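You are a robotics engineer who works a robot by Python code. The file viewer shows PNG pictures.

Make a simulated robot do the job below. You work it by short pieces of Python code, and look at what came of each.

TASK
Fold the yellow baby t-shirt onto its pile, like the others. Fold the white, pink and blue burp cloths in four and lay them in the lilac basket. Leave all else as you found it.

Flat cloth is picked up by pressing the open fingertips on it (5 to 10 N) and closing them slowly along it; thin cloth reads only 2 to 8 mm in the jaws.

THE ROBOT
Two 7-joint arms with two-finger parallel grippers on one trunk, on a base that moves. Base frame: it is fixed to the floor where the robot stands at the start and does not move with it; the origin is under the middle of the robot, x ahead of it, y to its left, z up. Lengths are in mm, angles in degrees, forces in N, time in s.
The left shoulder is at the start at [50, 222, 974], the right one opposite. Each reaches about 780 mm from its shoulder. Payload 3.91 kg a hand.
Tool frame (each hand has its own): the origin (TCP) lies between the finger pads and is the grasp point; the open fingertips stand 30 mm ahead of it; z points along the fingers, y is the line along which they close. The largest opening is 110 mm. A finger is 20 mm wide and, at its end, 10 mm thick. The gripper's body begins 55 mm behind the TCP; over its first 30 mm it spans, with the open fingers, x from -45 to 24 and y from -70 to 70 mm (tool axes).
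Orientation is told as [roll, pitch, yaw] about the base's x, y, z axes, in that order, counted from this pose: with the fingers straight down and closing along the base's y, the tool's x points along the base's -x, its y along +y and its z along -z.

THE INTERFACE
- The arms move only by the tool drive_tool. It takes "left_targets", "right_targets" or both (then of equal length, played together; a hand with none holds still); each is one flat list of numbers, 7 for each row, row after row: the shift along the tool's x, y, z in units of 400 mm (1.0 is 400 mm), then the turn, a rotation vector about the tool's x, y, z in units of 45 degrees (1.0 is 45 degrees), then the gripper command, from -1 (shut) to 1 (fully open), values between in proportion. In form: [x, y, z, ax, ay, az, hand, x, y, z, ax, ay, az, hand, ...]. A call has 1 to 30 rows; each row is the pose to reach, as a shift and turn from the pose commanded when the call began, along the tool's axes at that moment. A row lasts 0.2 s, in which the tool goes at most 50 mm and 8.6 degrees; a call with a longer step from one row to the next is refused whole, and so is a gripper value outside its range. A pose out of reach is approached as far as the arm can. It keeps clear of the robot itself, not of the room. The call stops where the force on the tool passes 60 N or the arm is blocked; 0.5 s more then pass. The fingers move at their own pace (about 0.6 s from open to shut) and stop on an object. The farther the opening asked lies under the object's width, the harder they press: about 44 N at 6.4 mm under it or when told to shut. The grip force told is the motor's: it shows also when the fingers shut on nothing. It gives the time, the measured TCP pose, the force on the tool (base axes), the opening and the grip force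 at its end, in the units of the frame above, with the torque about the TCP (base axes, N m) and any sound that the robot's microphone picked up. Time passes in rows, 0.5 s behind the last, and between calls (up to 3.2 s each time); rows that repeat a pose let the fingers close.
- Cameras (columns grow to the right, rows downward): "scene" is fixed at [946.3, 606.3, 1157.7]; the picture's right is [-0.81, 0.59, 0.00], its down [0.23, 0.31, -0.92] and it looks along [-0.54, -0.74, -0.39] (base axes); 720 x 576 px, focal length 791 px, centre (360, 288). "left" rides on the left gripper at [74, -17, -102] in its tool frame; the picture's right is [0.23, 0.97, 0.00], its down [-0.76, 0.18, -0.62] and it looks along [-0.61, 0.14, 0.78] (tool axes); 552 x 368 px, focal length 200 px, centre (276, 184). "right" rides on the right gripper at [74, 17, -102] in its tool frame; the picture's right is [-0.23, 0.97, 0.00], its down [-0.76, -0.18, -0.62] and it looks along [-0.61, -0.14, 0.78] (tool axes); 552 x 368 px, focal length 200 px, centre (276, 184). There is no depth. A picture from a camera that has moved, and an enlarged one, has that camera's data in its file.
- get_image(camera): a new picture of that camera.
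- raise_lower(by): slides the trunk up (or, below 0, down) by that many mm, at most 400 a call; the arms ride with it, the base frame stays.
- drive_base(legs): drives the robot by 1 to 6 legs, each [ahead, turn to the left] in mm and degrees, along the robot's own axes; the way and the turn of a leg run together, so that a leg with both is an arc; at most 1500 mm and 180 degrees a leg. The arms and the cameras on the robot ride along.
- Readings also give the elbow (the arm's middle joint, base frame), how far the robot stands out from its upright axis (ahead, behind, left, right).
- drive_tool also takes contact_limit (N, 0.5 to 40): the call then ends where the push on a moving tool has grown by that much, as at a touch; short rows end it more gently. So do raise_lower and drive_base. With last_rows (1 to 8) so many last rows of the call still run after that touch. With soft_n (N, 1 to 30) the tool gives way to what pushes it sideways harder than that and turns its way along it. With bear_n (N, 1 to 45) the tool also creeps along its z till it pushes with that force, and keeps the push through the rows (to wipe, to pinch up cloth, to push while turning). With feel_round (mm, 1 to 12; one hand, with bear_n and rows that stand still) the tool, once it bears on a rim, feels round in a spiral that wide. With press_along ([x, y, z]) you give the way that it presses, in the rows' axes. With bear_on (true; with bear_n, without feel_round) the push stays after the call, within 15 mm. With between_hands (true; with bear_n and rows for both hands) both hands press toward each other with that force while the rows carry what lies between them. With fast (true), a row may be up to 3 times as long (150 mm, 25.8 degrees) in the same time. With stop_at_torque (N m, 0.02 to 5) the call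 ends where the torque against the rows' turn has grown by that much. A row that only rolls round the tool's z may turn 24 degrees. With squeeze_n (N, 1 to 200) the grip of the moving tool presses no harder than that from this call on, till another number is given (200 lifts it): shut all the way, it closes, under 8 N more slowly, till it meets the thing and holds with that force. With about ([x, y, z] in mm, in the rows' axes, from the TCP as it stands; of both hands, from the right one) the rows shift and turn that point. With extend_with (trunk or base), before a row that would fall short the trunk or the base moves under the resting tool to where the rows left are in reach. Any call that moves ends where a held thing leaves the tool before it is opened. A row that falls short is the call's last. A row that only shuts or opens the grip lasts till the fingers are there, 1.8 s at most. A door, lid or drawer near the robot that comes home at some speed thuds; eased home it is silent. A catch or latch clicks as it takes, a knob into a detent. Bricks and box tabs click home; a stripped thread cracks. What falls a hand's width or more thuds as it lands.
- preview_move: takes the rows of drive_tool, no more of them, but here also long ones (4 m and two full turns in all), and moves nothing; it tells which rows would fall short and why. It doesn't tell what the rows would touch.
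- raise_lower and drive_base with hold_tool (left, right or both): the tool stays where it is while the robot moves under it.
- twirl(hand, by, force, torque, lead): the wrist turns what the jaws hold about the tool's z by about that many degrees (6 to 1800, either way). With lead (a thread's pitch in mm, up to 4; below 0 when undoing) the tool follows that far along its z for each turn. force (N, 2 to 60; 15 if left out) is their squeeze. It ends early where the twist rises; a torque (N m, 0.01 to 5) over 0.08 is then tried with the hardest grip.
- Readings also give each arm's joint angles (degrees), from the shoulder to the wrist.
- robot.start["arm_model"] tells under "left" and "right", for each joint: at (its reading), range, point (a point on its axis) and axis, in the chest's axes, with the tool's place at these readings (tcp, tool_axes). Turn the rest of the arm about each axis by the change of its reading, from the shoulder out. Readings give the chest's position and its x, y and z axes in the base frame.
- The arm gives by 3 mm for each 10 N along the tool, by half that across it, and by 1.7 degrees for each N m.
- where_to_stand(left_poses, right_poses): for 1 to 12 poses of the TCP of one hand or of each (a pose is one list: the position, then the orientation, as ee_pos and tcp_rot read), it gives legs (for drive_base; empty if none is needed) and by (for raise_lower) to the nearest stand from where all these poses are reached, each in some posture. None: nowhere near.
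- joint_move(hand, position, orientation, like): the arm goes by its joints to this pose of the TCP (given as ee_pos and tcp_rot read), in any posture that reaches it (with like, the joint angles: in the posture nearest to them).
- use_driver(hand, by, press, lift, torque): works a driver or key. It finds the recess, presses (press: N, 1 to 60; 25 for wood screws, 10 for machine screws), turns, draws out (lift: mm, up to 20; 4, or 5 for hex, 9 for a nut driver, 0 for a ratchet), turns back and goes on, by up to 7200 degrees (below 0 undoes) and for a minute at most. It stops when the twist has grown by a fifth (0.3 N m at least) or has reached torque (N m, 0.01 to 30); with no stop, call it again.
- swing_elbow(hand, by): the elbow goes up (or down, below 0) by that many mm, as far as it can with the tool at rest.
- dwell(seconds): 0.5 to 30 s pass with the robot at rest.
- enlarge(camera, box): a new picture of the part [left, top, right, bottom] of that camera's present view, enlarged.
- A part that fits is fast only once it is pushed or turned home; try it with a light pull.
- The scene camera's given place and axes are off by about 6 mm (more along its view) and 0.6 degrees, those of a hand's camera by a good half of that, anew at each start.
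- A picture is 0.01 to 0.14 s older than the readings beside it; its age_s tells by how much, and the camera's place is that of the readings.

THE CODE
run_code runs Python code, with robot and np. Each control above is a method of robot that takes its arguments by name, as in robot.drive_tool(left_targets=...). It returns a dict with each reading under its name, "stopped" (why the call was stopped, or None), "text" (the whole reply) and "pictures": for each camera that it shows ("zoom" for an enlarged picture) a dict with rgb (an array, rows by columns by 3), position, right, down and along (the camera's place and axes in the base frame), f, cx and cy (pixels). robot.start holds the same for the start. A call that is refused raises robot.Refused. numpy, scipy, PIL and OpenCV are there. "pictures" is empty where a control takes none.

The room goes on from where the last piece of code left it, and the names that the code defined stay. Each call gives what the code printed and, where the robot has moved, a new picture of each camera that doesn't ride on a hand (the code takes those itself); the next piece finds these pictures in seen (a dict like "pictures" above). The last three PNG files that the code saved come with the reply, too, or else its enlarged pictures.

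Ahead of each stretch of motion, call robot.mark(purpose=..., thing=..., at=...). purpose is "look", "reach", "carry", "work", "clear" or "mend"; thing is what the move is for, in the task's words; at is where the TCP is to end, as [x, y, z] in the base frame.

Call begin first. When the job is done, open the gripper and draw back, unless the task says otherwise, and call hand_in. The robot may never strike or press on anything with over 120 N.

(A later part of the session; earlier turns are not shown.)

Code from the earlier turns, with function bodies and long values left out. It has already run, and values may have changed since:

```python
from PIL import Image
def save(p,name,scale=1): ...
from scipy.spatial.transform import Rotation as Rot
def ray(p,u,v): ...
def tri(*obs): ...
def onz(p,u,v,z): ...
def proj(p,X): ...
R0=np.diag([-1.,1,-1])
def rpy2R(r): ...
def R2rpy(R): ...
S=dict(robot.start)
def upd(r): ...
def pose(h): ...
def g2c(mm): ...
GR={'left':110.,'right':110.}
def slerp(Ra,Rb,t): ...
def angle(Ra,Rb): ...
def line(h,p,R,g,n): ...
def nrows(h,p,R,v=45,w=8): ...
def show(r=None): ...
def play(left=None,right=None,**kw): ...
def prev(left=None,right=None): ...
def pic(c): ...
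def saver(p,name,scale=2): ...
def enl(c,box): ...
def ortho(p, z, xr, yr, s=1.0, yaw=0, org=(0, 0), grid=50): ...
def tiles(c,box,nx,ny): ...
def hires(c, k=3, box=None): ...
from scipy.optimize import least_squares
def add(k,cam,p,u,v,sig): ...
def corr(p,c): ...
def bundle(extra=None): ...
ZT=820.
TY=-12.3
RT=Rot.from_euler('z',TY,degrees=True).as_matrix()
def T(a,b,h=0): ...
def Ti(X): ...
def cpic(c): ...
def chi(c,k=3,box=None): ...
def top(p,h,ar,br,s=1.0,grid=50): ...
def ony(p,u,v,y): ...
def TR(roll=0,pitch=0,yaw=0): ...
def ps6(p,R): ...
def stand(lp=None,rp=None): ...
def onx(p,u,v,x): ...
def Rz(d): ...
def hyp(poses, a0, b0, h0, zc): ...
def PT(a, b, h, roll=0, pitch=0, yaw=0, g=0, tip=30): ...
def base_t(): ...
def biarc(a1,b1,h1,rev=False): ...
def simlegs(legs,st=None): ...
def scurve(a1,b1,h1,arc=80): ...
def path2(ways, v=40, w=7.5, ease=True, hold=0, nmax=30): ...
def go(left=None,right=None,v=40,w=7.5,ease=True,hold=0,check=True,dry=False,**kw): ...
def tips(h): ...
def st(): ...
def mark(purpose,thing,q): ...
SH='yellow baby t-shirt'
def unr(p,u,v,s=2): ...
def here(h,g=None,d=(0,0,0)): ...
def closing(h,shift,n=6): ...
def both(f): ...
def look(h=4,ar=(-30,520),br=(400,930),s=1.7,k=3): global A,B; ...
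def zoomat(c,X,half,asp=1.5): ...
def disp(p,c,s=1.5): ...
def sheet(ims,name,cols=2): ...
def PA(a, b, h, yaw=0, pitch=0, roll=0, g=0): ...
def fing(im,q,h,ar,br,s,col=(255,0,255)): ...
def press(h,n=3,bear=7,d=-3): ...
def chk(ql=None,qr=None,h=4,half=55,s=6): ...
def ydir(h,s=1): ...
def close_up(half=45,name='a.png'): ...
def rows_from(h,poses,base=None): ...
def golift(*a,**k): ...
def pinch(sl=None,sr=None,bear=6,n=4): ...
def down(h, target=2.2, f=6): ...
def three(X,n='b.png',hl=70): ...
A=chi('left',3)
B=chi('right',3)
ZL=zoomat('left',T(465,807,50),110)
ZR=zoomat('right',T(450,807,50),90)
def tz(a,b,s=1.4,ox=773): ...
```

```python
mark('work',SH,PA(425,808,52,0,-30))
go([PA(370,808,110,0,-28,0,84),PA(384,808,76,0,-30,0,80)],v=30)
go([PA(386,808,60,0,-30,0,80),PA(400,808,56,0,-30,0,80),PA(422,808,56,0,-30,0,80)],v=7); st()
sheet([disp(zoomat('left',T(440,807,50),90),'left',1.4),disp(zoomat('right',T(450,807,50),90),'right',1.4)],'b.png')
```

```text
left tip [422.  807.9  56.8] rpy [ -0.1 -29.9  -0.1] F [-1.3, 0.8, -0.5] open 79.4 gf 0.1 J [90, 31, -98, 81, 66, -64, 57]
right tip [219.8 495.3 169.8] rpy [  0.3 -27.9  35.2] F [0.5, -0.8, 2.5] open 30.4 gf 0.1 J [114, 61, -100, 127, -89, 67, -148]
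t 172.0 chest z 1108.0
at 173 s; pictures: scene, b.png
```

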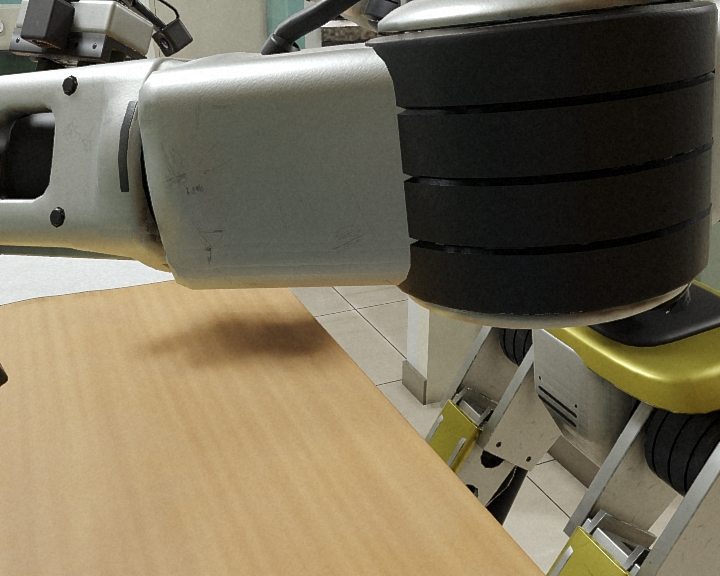

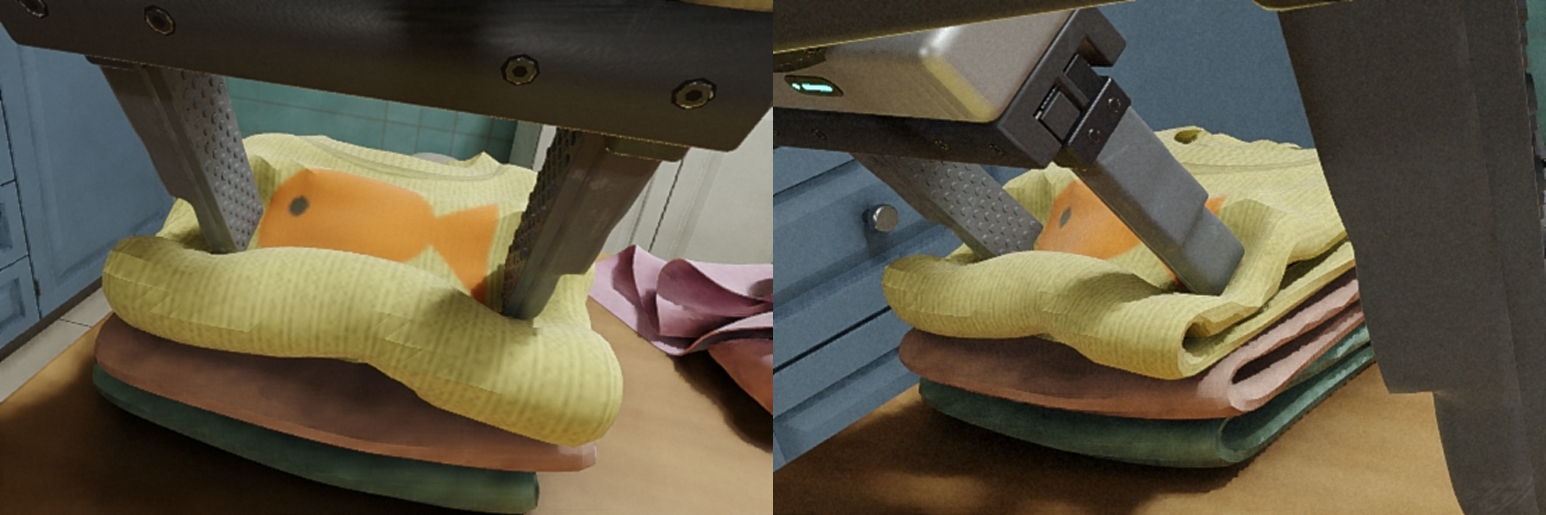

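```python
go([PA(420,808,95,0,-30,0,80),PA(432,808,150,0,-25,0,95)],v=25); st()
ZL=zoomat('left',T(465,807,55),100); ZR=zoomat('right',T(460,807,55),90)
sheet([disp(ZL,'left',1.4),disp(ZR,'right',1.4)],'b.png')
A=chi('left',3); Image.fromarray(top(A,62,(340,600),(690,930),2.8)).save('a.png')
```

```text
left tip [431.9 808.  149.4] rpy [  0.5 -25.    0.1] F [-0.1, 0.7, -2.4] open 94.5 gf 0.1 J [99, 26, -93, 71, 79, -76, 46]
right tip [220.  495.3 169.8] rpy [  0.3 -27.9  35.2] F [-0.1, -0.4, 2.2] open 30.4 gf 0.1 J [114, 61, -100, 127, -88, 68, -148]
t 177.6 chest z 1107.4
at 178 s; pictures: scene, b.png, a.png
```

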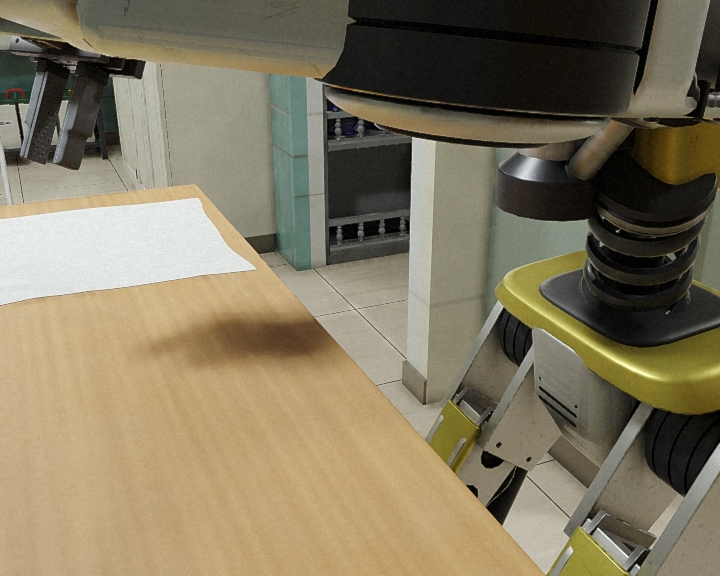

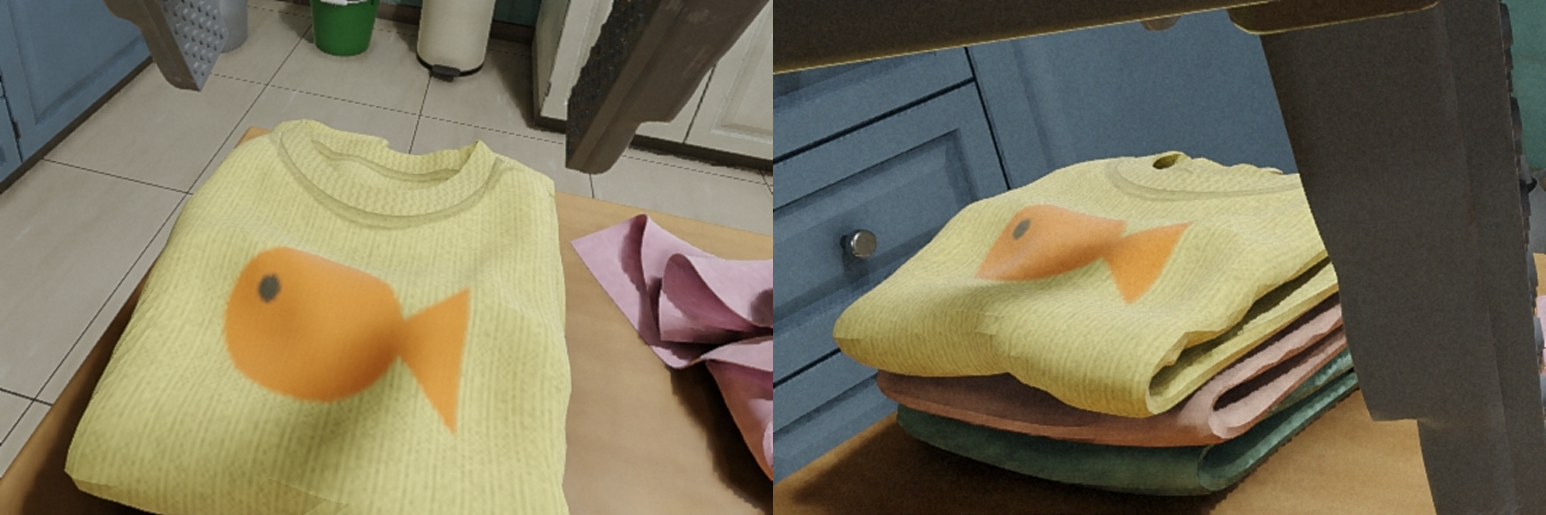

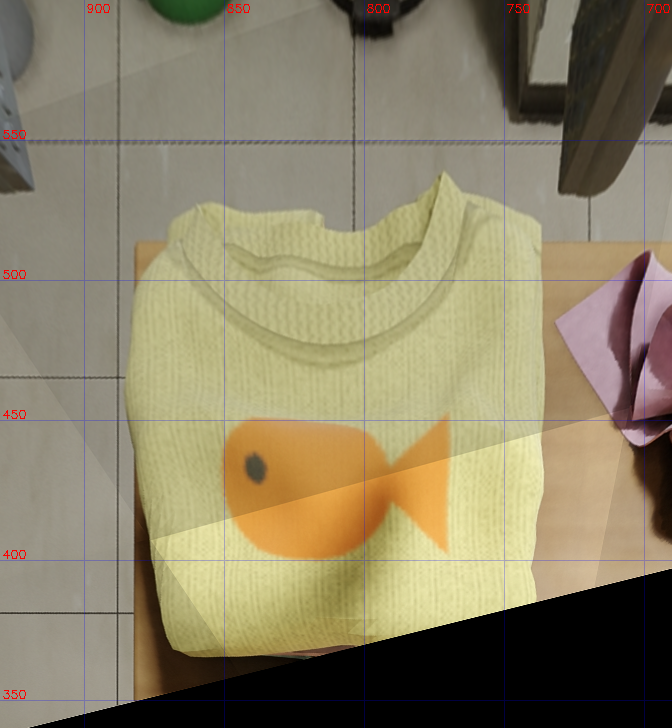

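```python
mark('work',SH,PA(470,812,50,0,-35))
go([PA(450,812,100,0,-33,0,64),PA(455,812,72,0,-35,0,60)],v=22)
go([PA(460,812,58,0,-35,0,60),PA(470,812,52,0,-35,0,60),PA(472,812,48,0,-35,0,60)],v=6,contact_limit=7); st()
mark('clear',SH,PA(330,808,200,0,-12))
golift([PA(468,812,95,0,-35,0,60),PA(340,808,200,0,-15,0,100)],v=30); st()
ZL=zoomat('left',T(465,807,55),110); ZR=zoomat('right',T(460,807,55),90)
sheet([disp(ZL,'left',1.4),disp(ZR,'right',1.4)],'b.png')
A=chi('left',3); Image.fromarray(top(A,58,(340,600),(690,930),2.8)).save('a.png')
```

```text
STOPPED: stopped in row 7 (left hand): the force on the tool changed by as much as was asked; the commanded pose now lies on the row's line, as far along as the tool got
left tip [469.6 811.5  56.8] rpy [ -0.2 -35.2   0.5] F [-0.6, 1.2, -0.4] open 58.6 gf 0.1 J [88, 26, -98, 70, 63, -58, 54]
right tip [219.6 495.4 169.8] rpy [  0.3 -27.9  35.2] F [0.4, 0.5, 4.0] open 30.4 gf 0.1 J [114, 61, -101, 127, -89, 67, -148]
t 181.3 chest z 1108.8
left tip [339.7 809.2 198.8] rpy [  0.2 -15.2  -0.4] F [0.5, -1.3, -3.1] open 99.5 gf 0.1 J [104, 33, -88, 86, 89, -92, 52]
right tip [220.  495.3 169.7] rpy [  0.3 -27.9  35.2] F [-0.1, -0.1, 3.0] open 30.4 gf 0.0 J [114, 61, -101, 127, -89, 67, -148]
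t 183.5 chest z 1109.2
at 184 s; pictures: scene, b.png, a.png
```

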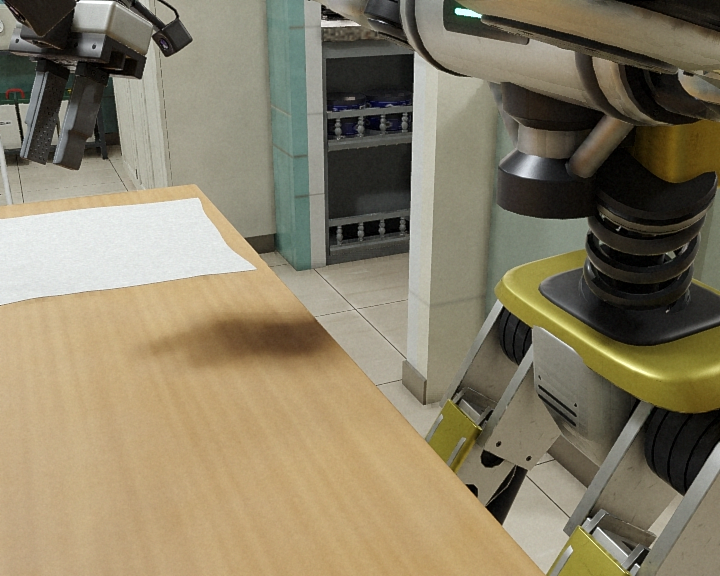

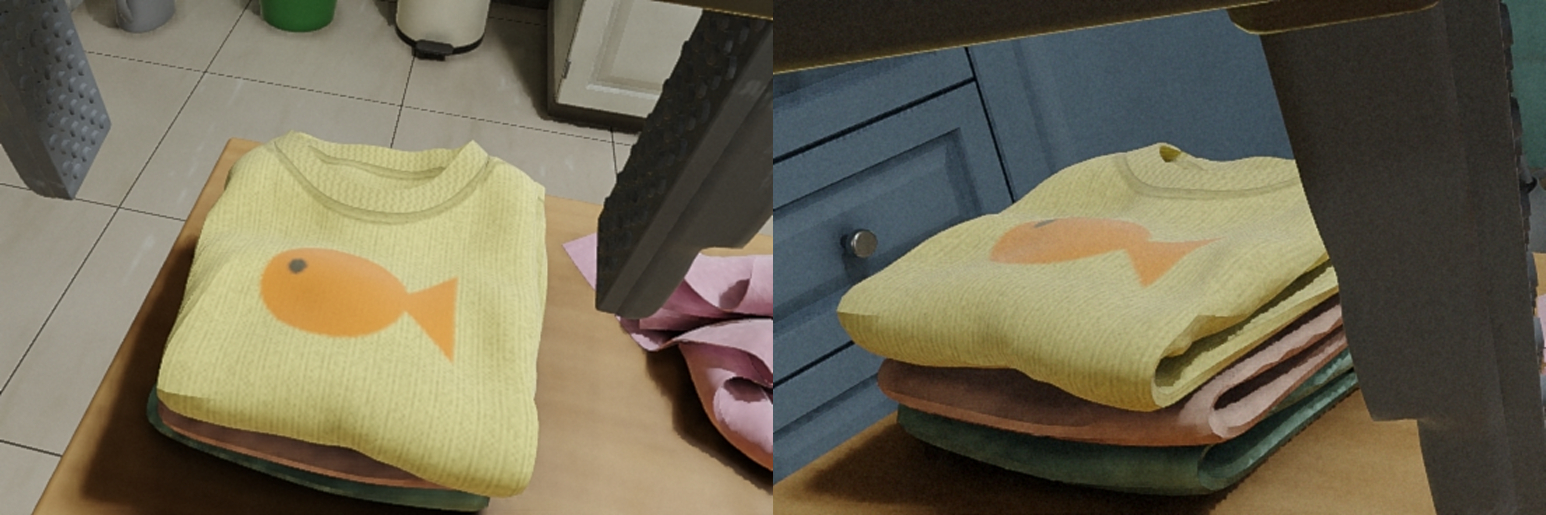

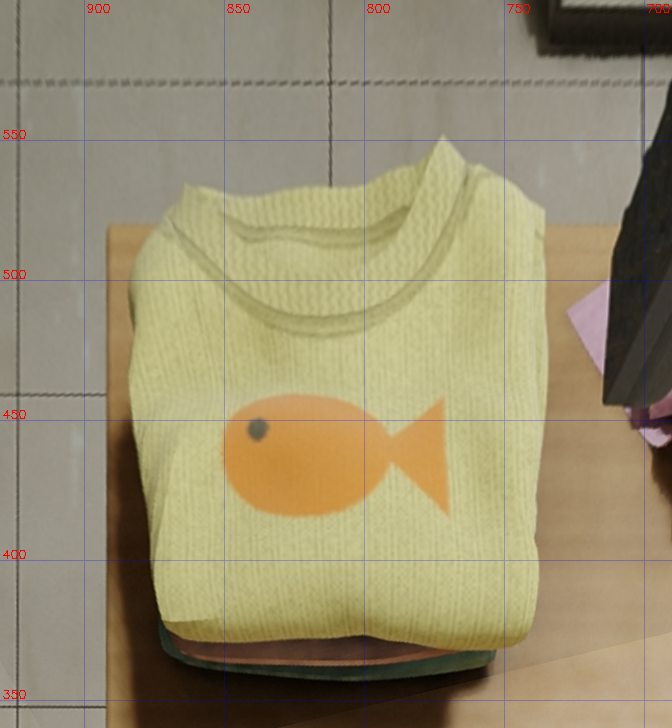

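```python
def cmp(a,b,h,yaw=0,lean=0,tilt=0,g=0):
    # yaw, lean about the closing line, then the whole hand tipped forward (about the table's b axis)
    R=RT@Rot.from_euler('y',-tilt,degrees=True).as_matrix()@Rz(yaw)@Rot.from_euler('y',lean,degrees=True).as_matrix()@R0
    return (T(a,b,h)-R[:,2]*30,R,g)
for stn in [(-205,88,0,1104),(-205,88,0,1060)]:
    print(stn)
    L_=[PA(90,353,220,-30),PA(35,353,3,-90),PA(170,349,135,-90),PA(300,344,8,-90,0,-15),PA(300,380,120,-130),PA(300,225,80,-180,-10),PA(300,225,3,-180,-10),PA(300,225,190,-180,-10),cmp(400,215,240,-135,-10,20),cmp(540,188,220,-90,-10,50),cmp(470,188,120,-90,-10,42),cmp(400,188,15,-90,-10,25)]
    R_=[PA(90,100,220,-30),PA(35,100,3,-90),PA(170,96,135,-90),PA(300,92,8,-90,0,-15),PA(200,100,120,-130),PA(186,225,80,-180,12),PA(186,225,3,-180,12),PA(186,225,190,-180,12),cmp(320,135,240,-135,12,20),cmp(540,72,220,-90,12,50),cmp(470,72,120,-90,12,42),cmp(400,72,15,-90,12,25)]
    prev(hyp(L_,*stn),hyp(R_,*stn))
print(R2rpy(RT.T@PA(300,225,3,-180,-10)[1]), RT.T@PA(300,225,3,-180,-10)[1][:,2], RT.T@PA(186,225,3,-180,12)[1][:,2])
```

```text
(-205, 88, 0, 1104)
left hand would fall short: row 2 (row 2: joint 4 at its end (1 is at the shoulder); short by 94.0 mm and 26.0 degrees; another posture of the arm reaches the last pose; with extend_with the robot looks for a place from which the rows are in reach)
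right hand would fall short: row 6, 7, 8, 9 (row 6: joint 7 at its end (1 is at the shoulder); short by 39.0 mm and 91.0 degrees; another posture of the arm reaches the last pose; with extend_with the robot looks for a place from which the rows are in reach)
(-205, 88, 0, 1060)
left hand would fall short: row 2 (row 2: joint 4 at its end (1 is at the shoulder); short by 74.0 mm and 20.0 degrees; another posture of the arm reaches the last pose; with extend_with the robot looks for a place from which the rows are in reach)
right hand would fall short: row 6, 7, 8, 9 (row 6: joint 7 at its end (1 is at the shoulder); short by 40.0 mm and 94.0 degrees; another posture of the arm reaches the last pose; with extend_with the robot looks for a place from which the rows are in reach)
[   0.  -10. -180.] [-1.73648178e-01 -1.74826032e-17 -9.84807753e-01] [ 2.07911691e-01  2.11297573e-17 -9.78147601e-01]
at 184 s; pictures: scene
```

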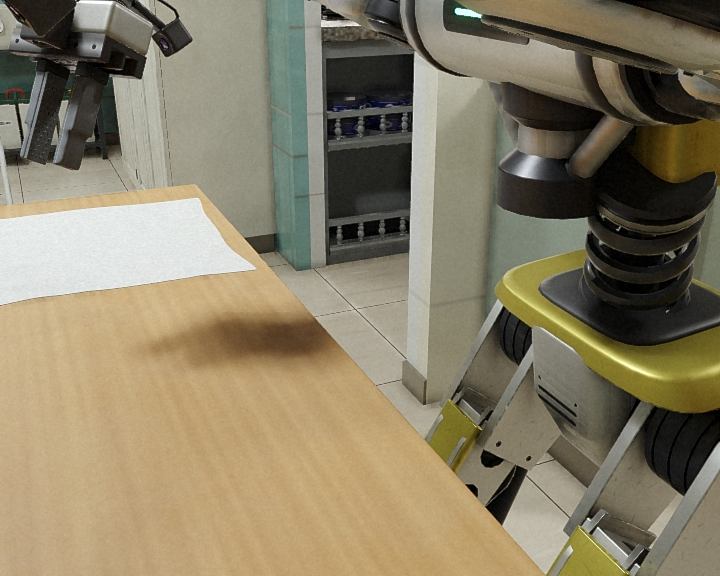

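```python
AM=robot.start['arm_model']
def fk(h,q):
    m=AM[h]; R=np.eye(3); t=np.zeros(3); pts_=[]
    for ax,pt,a0,qi in zip(m['axis'],m['point'],m['at'],q):
        pts_.append(R@np.array(pt)+t)
        ax=np.array(ax)/np.linalg.norm(ax); Ri=Rot.from_rotvec(ax*np.radians(qi-a0)).as_matrix(); ti=np.array(pt)-Ri@np.array(pt)
        t=R@ti+t; R=R@Ri
    return R@np.array(m['tcp'])+t, R@np.array(m['tool_axes']).T, pts_
def ik(h,p,R,q0):
    rg=np.array(AM[h]['range']); q0=np.clip(q0,rg[:,0]+2.1,rg[:,1]-2.1); mid=rg.mean(1); half=(rg[:,1]-rg[:,0])/2
    def res(q):
        pp,RR,_=fk(h,q)
        return np.concatenate([pp-p,3*Rot.from_matrix(R.T@RR).as_rotvec(degrees=True),0.01*(q-q0),1.0*((q-mid)/half)**5])
    o=least_squares(res,q0,bounds=(rg[:,0]+2,rg[:,1]-2)); return o.x,np.linalg.norm(o.fun[:3]),np.linalg.norm(o.fun[3:6])/3
def ikseq(h,poses,stn,q0=None,quiet=False):
    a0,b0,h0,zc=stn; o=T(a0,b0,zc-ZT); Rh=Rz(TY+h0); q=np.array(S[h+'_joint angles'],float) if q0 is None else q0
    for i,(p,R,g) in enumerate(poses):
        q,e,ea=ik(h,Rh.T@(p-o),Rh.T@R,q)
        if not quiet or e>1.5 or ea>1: print(' ',h,i,Ti(p+30*R[:,2]).round(),q.round().astype(int),'MISS %.0f %.0f'%(e,ea) if e>1.5 or ea>1 else '')
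for stn in [(-205,88,0,1180)]:
    print(stn); ikseq('left',L_,stn); ikseq('right',R_,stn)
```

```text
(-205, 88, 0, 1180)
  left 0 [ 90. 353. 220.] [113  75 -95 135 106 -98  31] 
  left 1 [ 35. 353.   3.] [  73   77 -110  140   58  -70  -21] 
  left 2 [170. 349. 135.] [ 95  65 -96 120  91 -87 -35] 
  left 3 [300. 344.   8.] [ 79  32 -98  58  96 -86 -64] 
  left 4 [300. 380. 120.] [ 92  50 -96  84  92 -85 -96] 
  left 5 [300. 225.  80.] [  87   24  -98   69   98  -88 -135] 
  left 6 [300. 225.   3.] [  79   21  -99   63   93  -81 -138] 
  left 7 [300. 225. 190.] [ 101   24 -101   70  109  -95 -135] 
  left 8 [400. 215. 240.] [104  23 -98  63 100 -80 -96] 
  left 9 [540. 188. 220.] [ 91  19 -92  56  64 -44 -45] 
  left 10 [470. 188. 120.] [ 82  26 -93  73  55 -48 -33] 
  left 11 [400. 188.  15.] [ 74  26 -92  73  64 -53 -37] 
  right 0 [ 90. 100. 220.] [ 122   12 -103  115  -62   73  -55] 
  right 1 [ 35. 100.   3.] [  83    7 -114  119 -109   73   26] 
  right 2 [170.  96. 135.] [ 97  14 -99 102 -84  82  -3] 
  right 3 [300.  92.   8.] [ 77  -9 -98  29 -82  88 -52] 
  right 4 [200. 100. 120.] [ 94  13 -98  95 -87  82  32] 
  right 5 [186. 225.  80.] [  87  -11  -99   82 -104   82   94] 
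  right 6 [186. 225.   3.] [  75  -11 -102   76 -115   78   93] 
  right 7 [186. 225. 190.] [101 -10 -92  82 -91  88  92] 
  right 8 [320. 135. 240.] [ 106   11  -96   89 -101   73   35] 
  right 9 [540.  72. 220.] [  94    6 -101   46 -109   41  -41] 
  right 10 [470.  72. 120.] [  88   13 -103   66 -120   44  -24] 
  right 11 [400.  72.  15.] [  78   14 -101   66 -111   49  -30]
at 184 s; pictures: none, as the robot has not moved
```

```python
PK1=zoomat('left',T(500,610,25),115); PK2=zoomat('right',T(500,610,25),115); BL1=zoomat('left',T(430,400,25),115); BL2=zoomat('right',T(430,400,25),130)
sheet([disp(PK1,'left',1.4),disp(PK2,'right',1.4),disp(BL1,'left',1.4),disp(BL2,'right',1.4)],'a.png')
WH='white burp cloth'
mark('reach',WH,PA(100,353,230))
go([PA(110,915,165,0,-3,0,26)],[PA(110,660,165,0,-3,0,26)])
r=upd(robot.raise_lower(by=70)); st()
def plan(x): return [[-x[0],-85],[x[1],0],[150,85-base_t()[2]],[55,0]]
o=least_squares(lambda x:simlegs(plan(x))[:2]-[-207,88],[200,500]); legs=[[float(round(d,1)),float(round(t,1))] for d,t in plan(o.x)]
print(legs)
for i in range(1,5): print(simlegs(legs[:i]).round())
```

```text
left tip [109.5 913.8 235.1] rpy [ 0.1 -2.6  0.1] F [0.4, 0.6, -1.7] open 25.7 gf 0.0 J [107, 72, -86, 133, 106, -100, 63]
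right tip [110.1 660.  234.2] rpy [-0.3 -3.1  0.1] F [0.6, -0.7, 2.0] open 27.3 gf 0.1 J [118, 15, -97, 114, -68, 80, -84]
t 187.0 chest z 1179.1
[[-335.8, -85.0], [687.4, 0.0], [150.0, 84.8], [55.0, 0.0]]
[-425.  865.  -85.]
[-363.  180.  -85.]
[-262.   88.    0.]
[-207.   88.    0.]
at 187 s; pictures: scene, a.png
```

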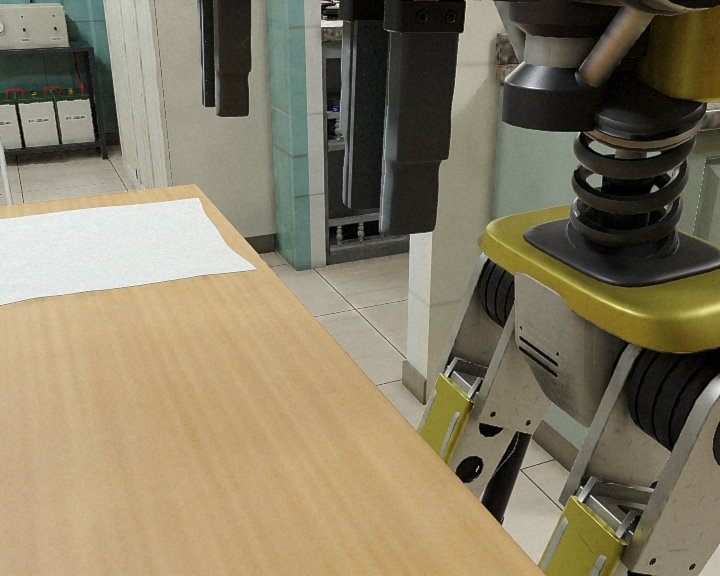

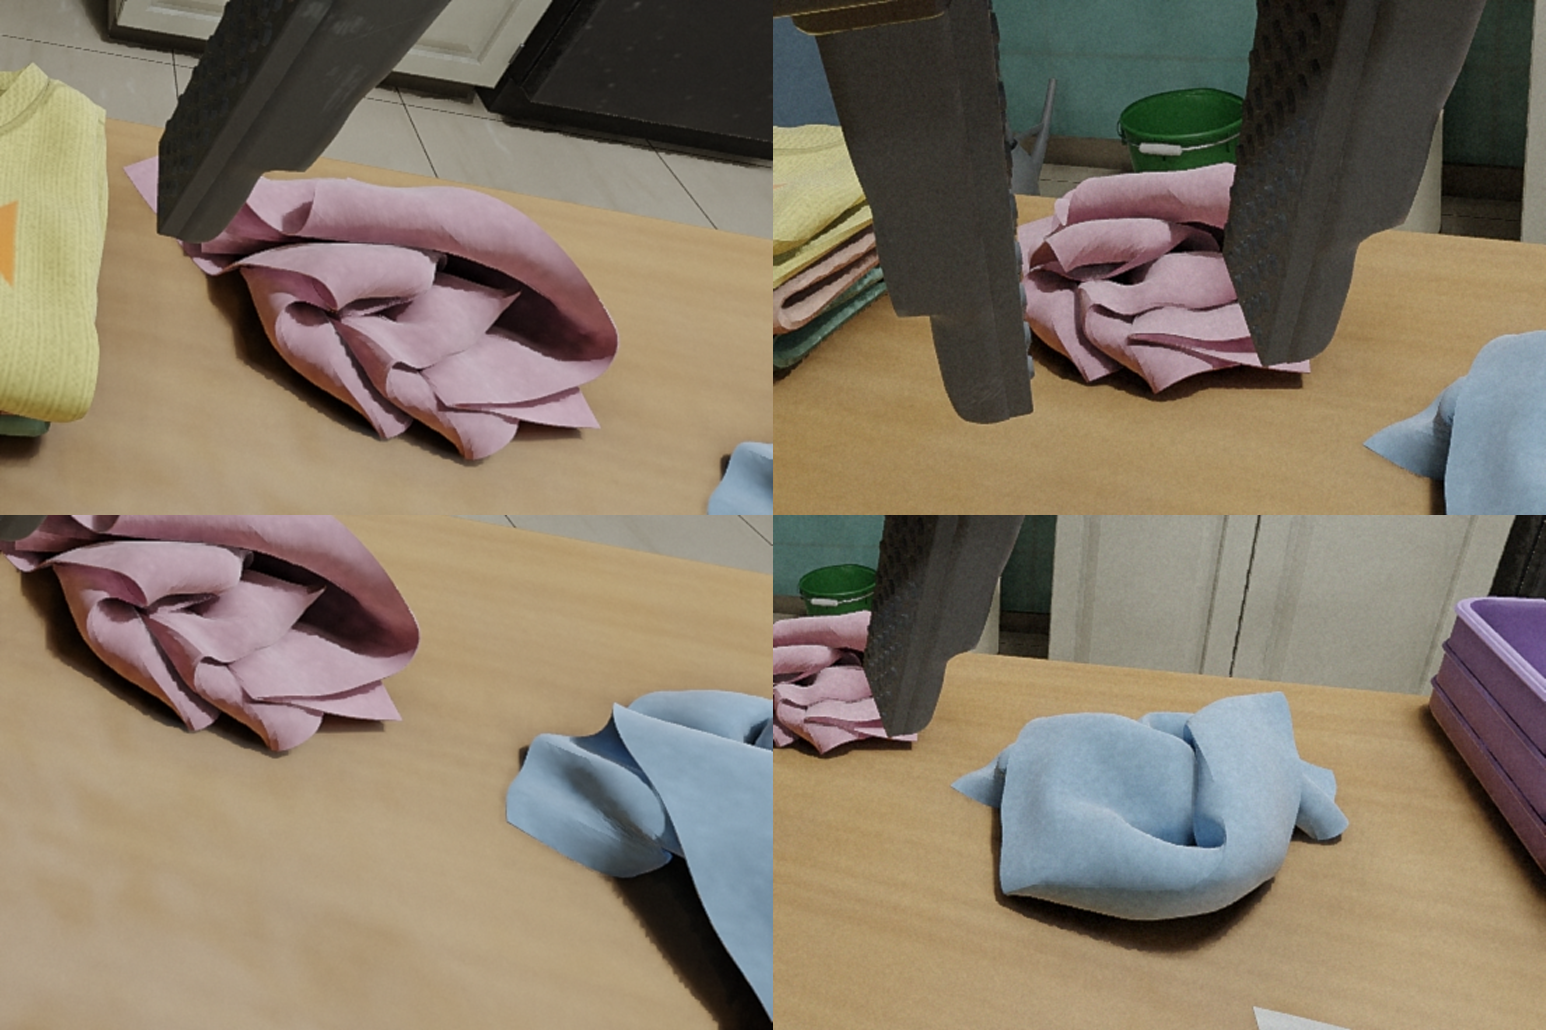

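```python
def plan(x): return [[-x[0],0],[-150,-90-base_t()[2]],[x[1],0],[150,90],[55,0]]
o=least_squares(lambda x:simlegs(plan(x))[:2]-[-210,86],[60,500]); legs=[[float(round(d,1)),float(round(t,1))] for d,t in plan(o.x)]
print(legs, S['stands out'])
r=upd(robot.drive_base(legs=legs)); show(r); print(base_t()); st(); look(h=1,ar=(-30,600),br=(-40,620),s=1.4)
```

```text
[[-65.9, 0.0], [-150.0, -90.2], [572.5, 0.0], [150.0, 90.0], [55.0, 0.0]] [370.0, 290.0, 560.0, 340.0]
STOPPED: stopped in leg 5: the robot was blocked (the scanner: something stands in the base's way); the commanded pose is now the measured one
left [625.5, -155.9, 1086.1] [0.1, -2.7, -9.2] F [-0.7, 0.3, 0.2] open 25.7 gf 0.0 J [107.4, 71.7, -86.0, 132.7, 105.7, -100.0, 62.7] elb [513.0, 108.0, 1214.0]
right [583.8, -405.8, 1084.9] [0.0, -2.9, -9.2] F [0.6, 0.2, 1.9] open 27.3 gf 0.0 J [118.3, 15.4, -96.9, 114.5, -67.4, 80.4, -84.6] elb [535.0, -687.0, 1316.0]
t 201.2 base [274.6, -357.4, -9.4] chest [277.1, -358.5, 1179.0] out [370.0, 290.0, 560.0, 340.0]
(np.float64(-207.4), np.float64(90.5), 2.9000000000000004)
left tip [ 93.9 362.2 236.1] rpy [ 0.1 -2.7  3.1] F [-0.7, 0.3, 0.2] open 25.7 gf 0.0 J [107, 72, -86, 133, 106, -100, 63]
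right tip [106.5 109.1 234.9] rpy [-0.  -2.9  3.1] F [0.6, 0.2, 1.9] open 27.3 gf 0.0 J [118, 15, -97, 114, -67, 80, -85]
t 201.2 chest z 1179.0
at 201 s; pictures: scene, a.png, b.png
```

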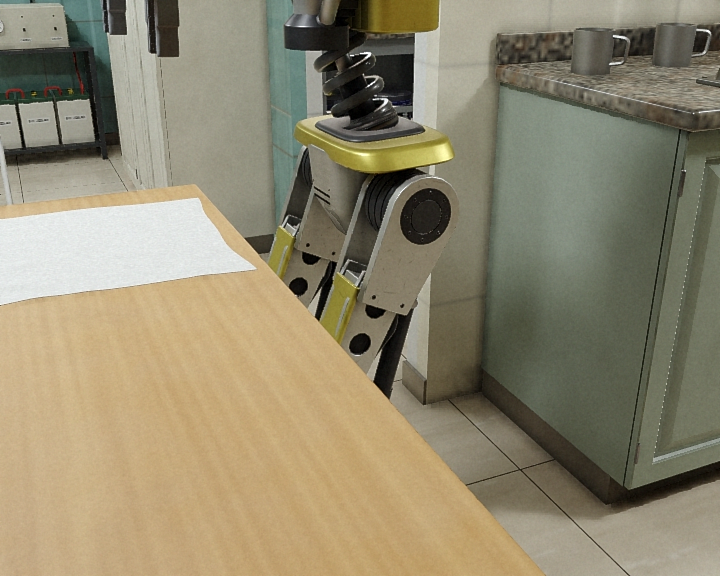

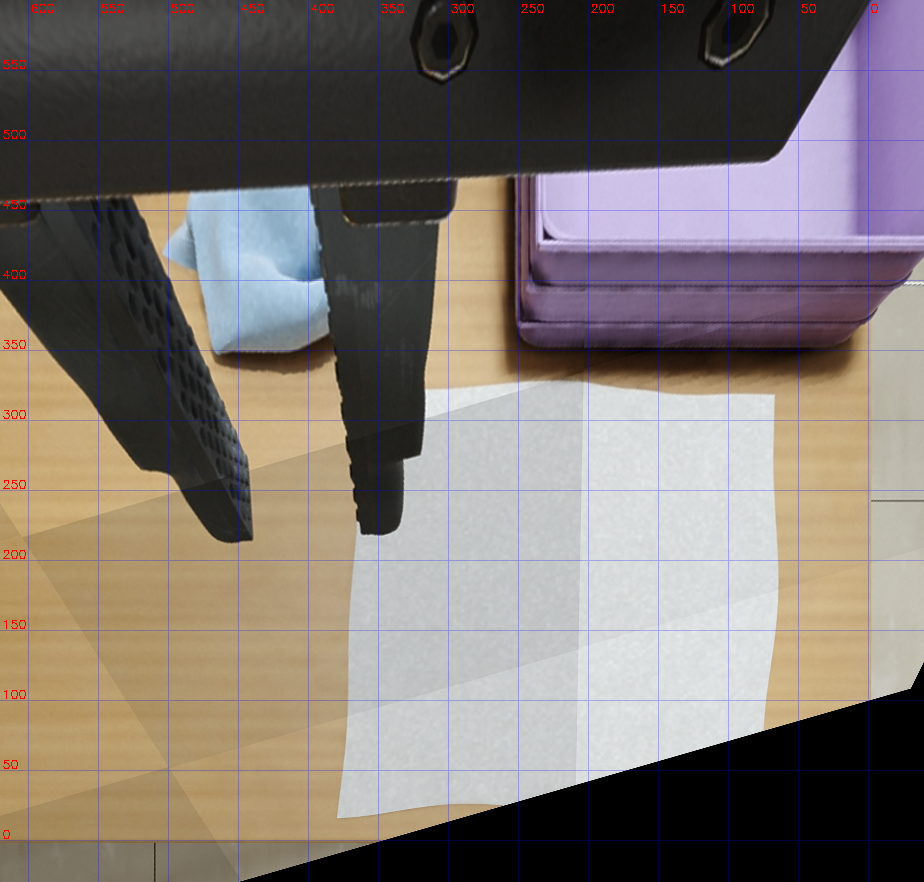

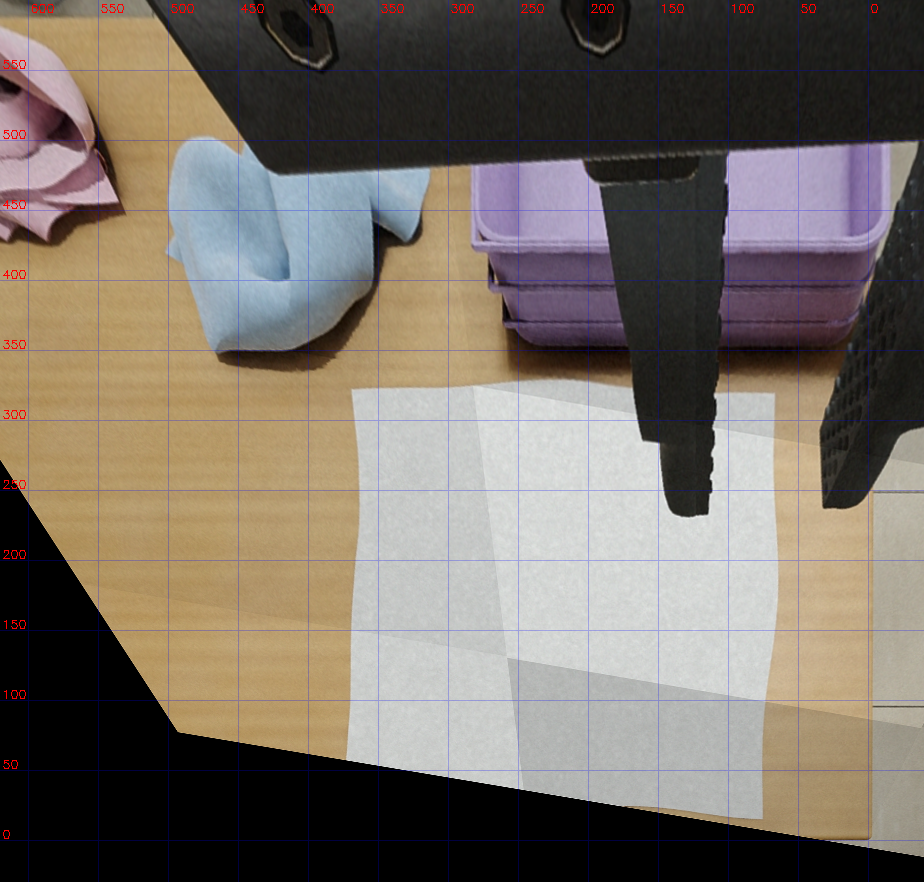

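```python
l=[PA(60,360,110,-65,0,0,26),PA(35,358,14,-90,0,0,26)]; rr=[PA(60,100,110,-65,0,0,26),PA(34,97,14,-90,0,0,26)]
mark('reach',WH,l[-1]); go(l,rr); st()
chk(PA(35,358,1,-90,0,0,26),PA(34,97,1,-90,0,0,26),h=1)
```

```text
left tip [ 34.8 357.7  13.8] rpy [ -0.2   0.  -89.8] F [-0.2, -0.2, -0.6] open 25.7 gf 0.0 J [76, 75, -108, 139, 62, -73, -23]
right tip [33.  97.  13.9] rpy [  0.    0.  -90.2] F [1.0, -0.1, 0.6] open 27.3 gf 0.0 J [104, -1, -128, 123, -99, 50, 36]
t 204.7 chest z 1178.6
at 205 s; pictures: scene, a.png
```

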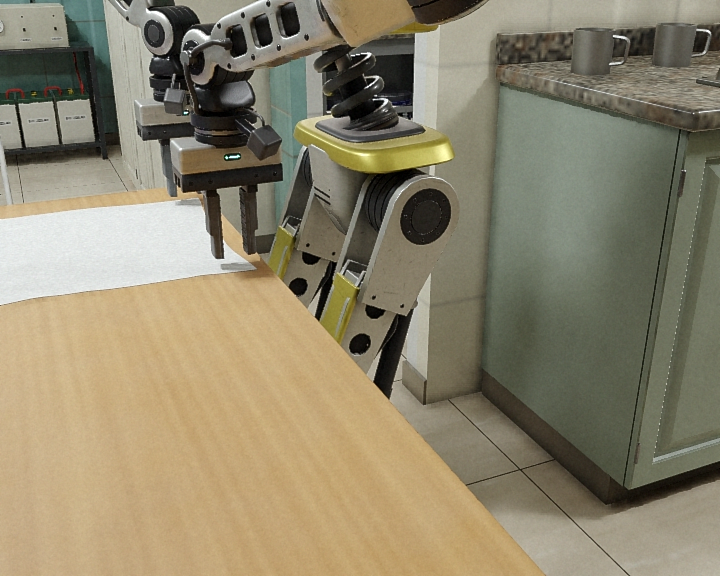

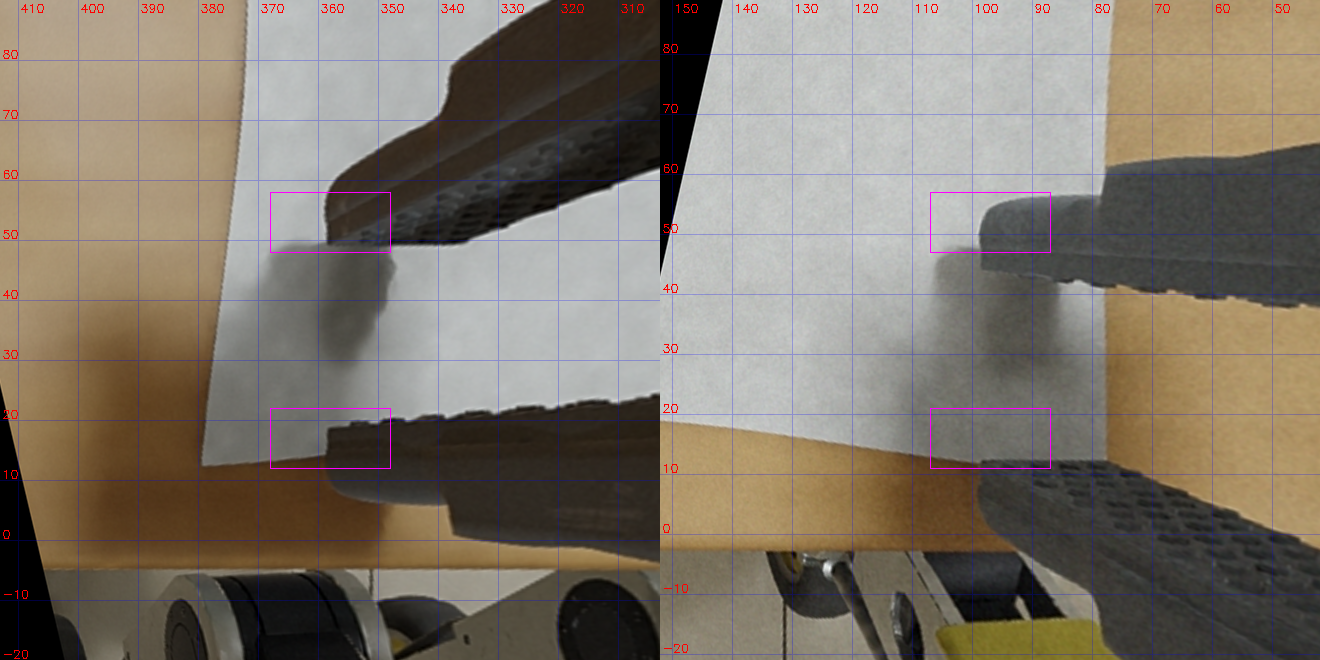

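```python
def pinch2(sl=None,sr=None,tl=1.0,tr=1.0,f=6,n=4):
    kw={}
    if sl is not None: kw['left']=down('left',tl,f)
    if sr is not None: kw['right']=down('right',tr,f)
    play(**kw); st(); kw={}
    if sl is not None: kw['left']=closing('left',ydir('left',sl)*(GR['left']-2)/2 if sl else (0,0,0.01),n)[:-1]
    if sr is not None: kw['right']=closing('right',ydir('right',sr)*(GR['right']-2)/2 if sr else (0,0,0.01),n)[:-1]
    r=play(**kw); st(); return r
go([PA(31,359,5,-90,0,0,26)],[PA(30,96,5,-90,0,0,27)],v=8,check=False)
mark('work',WH,PA(43,359,1,-90)); r=pinch2(1,1); close_up()
```

```text
left tip [ 31.1 359.1   1.4] rpy [  0.3  -0.1 -89.9] F [0.8, 0.7, 5.6] open 25.7 gf 0.1 J [73, 75, -110, 139, 59, -71, -23]
right tip [30.8 95.9  1.3] rpy [  0.3   0.  -89.6] F [0.4, -1.2, 9.4] open 26.0 gf 0.1 J [103, -3, -130, 123, -102, 49, 38]
t 206.4 chest z 1179.2
left tip [ 41.7 358.4   1.4] rpy [  0.1   0.  -90.2] F [-1.3, 0.5, 4.0] open 0.0 gf 21.0 J [74, 73, -109, 137, 61, -71, -24]
right tip [42.  96.2  1.3] rpy [  0.    0.3 -89.9] F [-1.7, 1.1, 6.7] open 0.0 gf 13.9 J [103, -2, -130, 121, -100, 48, 34]
t 207.6 chest z 1179.1
at 208 s; pictures: scene, a.png
```

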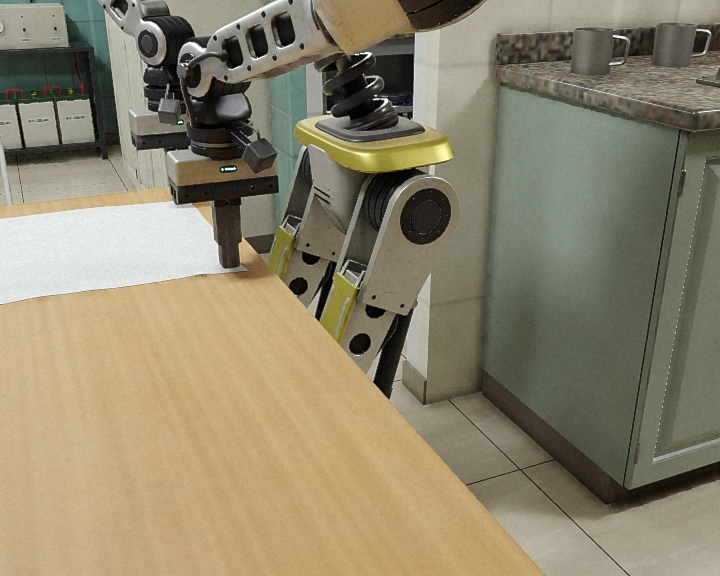

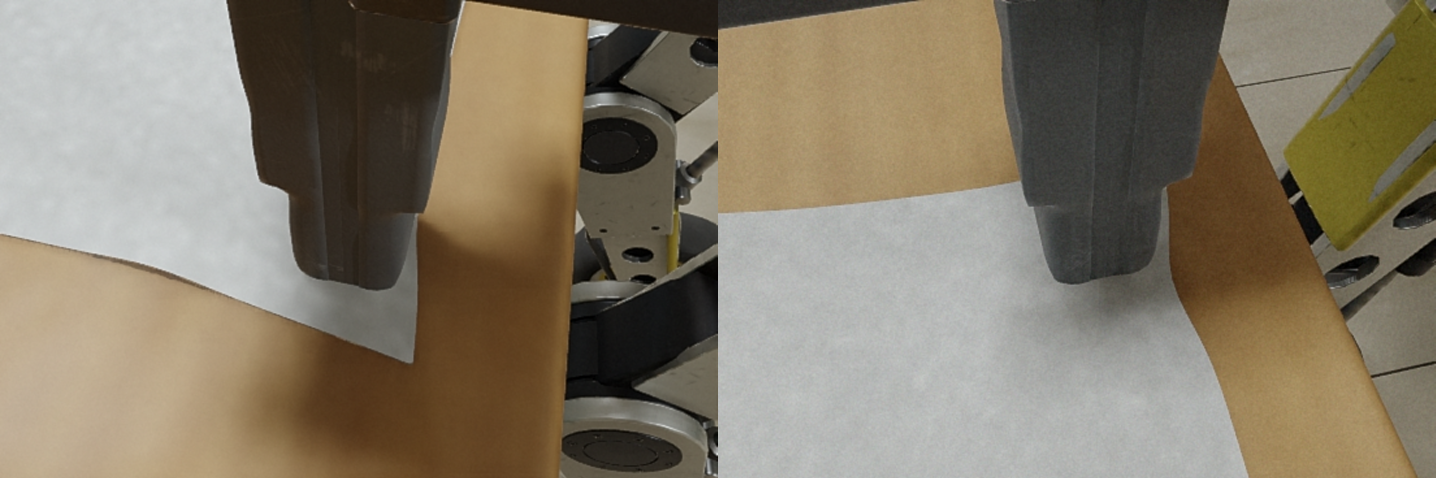

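```python
mark('mend',WH,PA(56,356,1,-90))
golift([PA(44,357,7,-90,0,0,0),PA(56,356,8,-90,0,0,52)],[PA(44,97,7,-90,0,0,0),PA(55,98,8,-90,0,0,52)],v=4,ease=False,hold=1,check=False); st()
chk(PA(56,356,1,-90,0,0,52),PA(55,98,1,-90,0,0,52),h=1)
```

```text
left tip [ 57.4 356.8   5.6] rpy [  0.    0.  -90.2] F [-0.9, -1.1, -0.7] open 52.1 gf 0.0 J [75, 71, -107, 134, 64, -72, -25]
right tip [56.6 97.4  8.2] rpy [ -0.2  -0.1 -89.9] F [0.7, -1.2, 1.5] open 52.1 gf 0.0 J [104, 0, -130, 119, -96, 49, 29]
t 209.0 chest z 1179.1
at 209 s; pictures: scene, a.png
```

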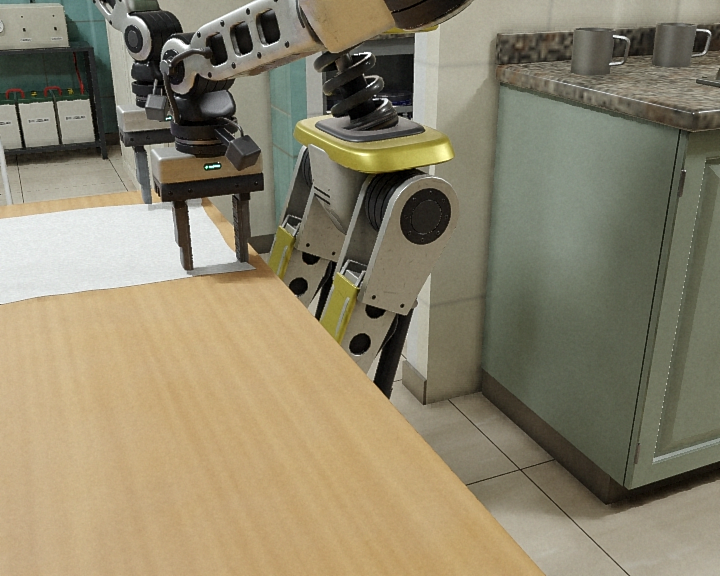

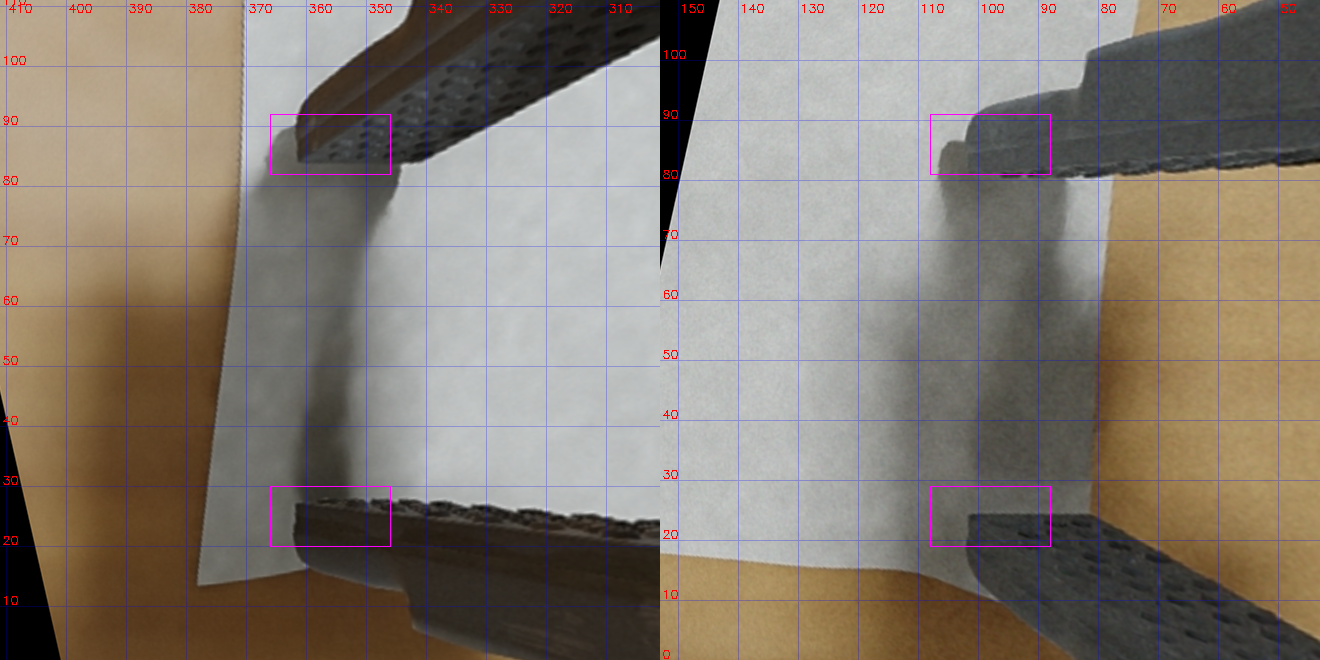

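```python
go([PA(51,356,5,-90,0,0,52)],[PA(47,98,5,-90,0,0,52)],v=8,check=False)
mark('work',WH,PA(51,356,1,-90))
play(down('left',1.2,8),down('right',1.2,7)); st()
def part(h,g1,n,shift=(0,0,0)):
    g0=GR[h]; return [here(h,g0+(g1-g0)*i/n,np.array(shift,float)*i/n) for i in range(1,n+1)]
play(part('left',24,7,(2,0,0)),part('right',24,7,(2,0,0))); st(); close_up()
```

```text
left tip [ 51.5 355.4   1.5] rpy [  0.2  -0.1 -89.7] F [0.1, -0.2, 4.1] open 52.1 gf 0.1 J [74, 72, -108, 135, 62, -71, -23]
right tip [47.  98.7  1.4] rpy [  0.3  -0.3 -89.8] F [1.2, -0.5, 7.8] open 51.8 gf 0.0 J [103, -2, -130, 120, -99, 49, 33]
t 210.5 chest z 1179.4
left tip [ 52.5 355.5   1.4] rpy [  0.2  -0.3 -89.7] F [-0.5, 0.2, 3.8] open 22.9 gf 0.5 J [74, 72, -108, 135, 62, -71, -24]
right tip [48.6 99.   1.3] rpy [  0.1  -0.1 -90.1] F [-0.8, -0.6, 5.4] open 22.6 gf 0.0 J [103, -1, -130, 120, -99, 49, 32]
t 213.1 chest z 1179.1
at 213 s; pictures: scene, a.png
```

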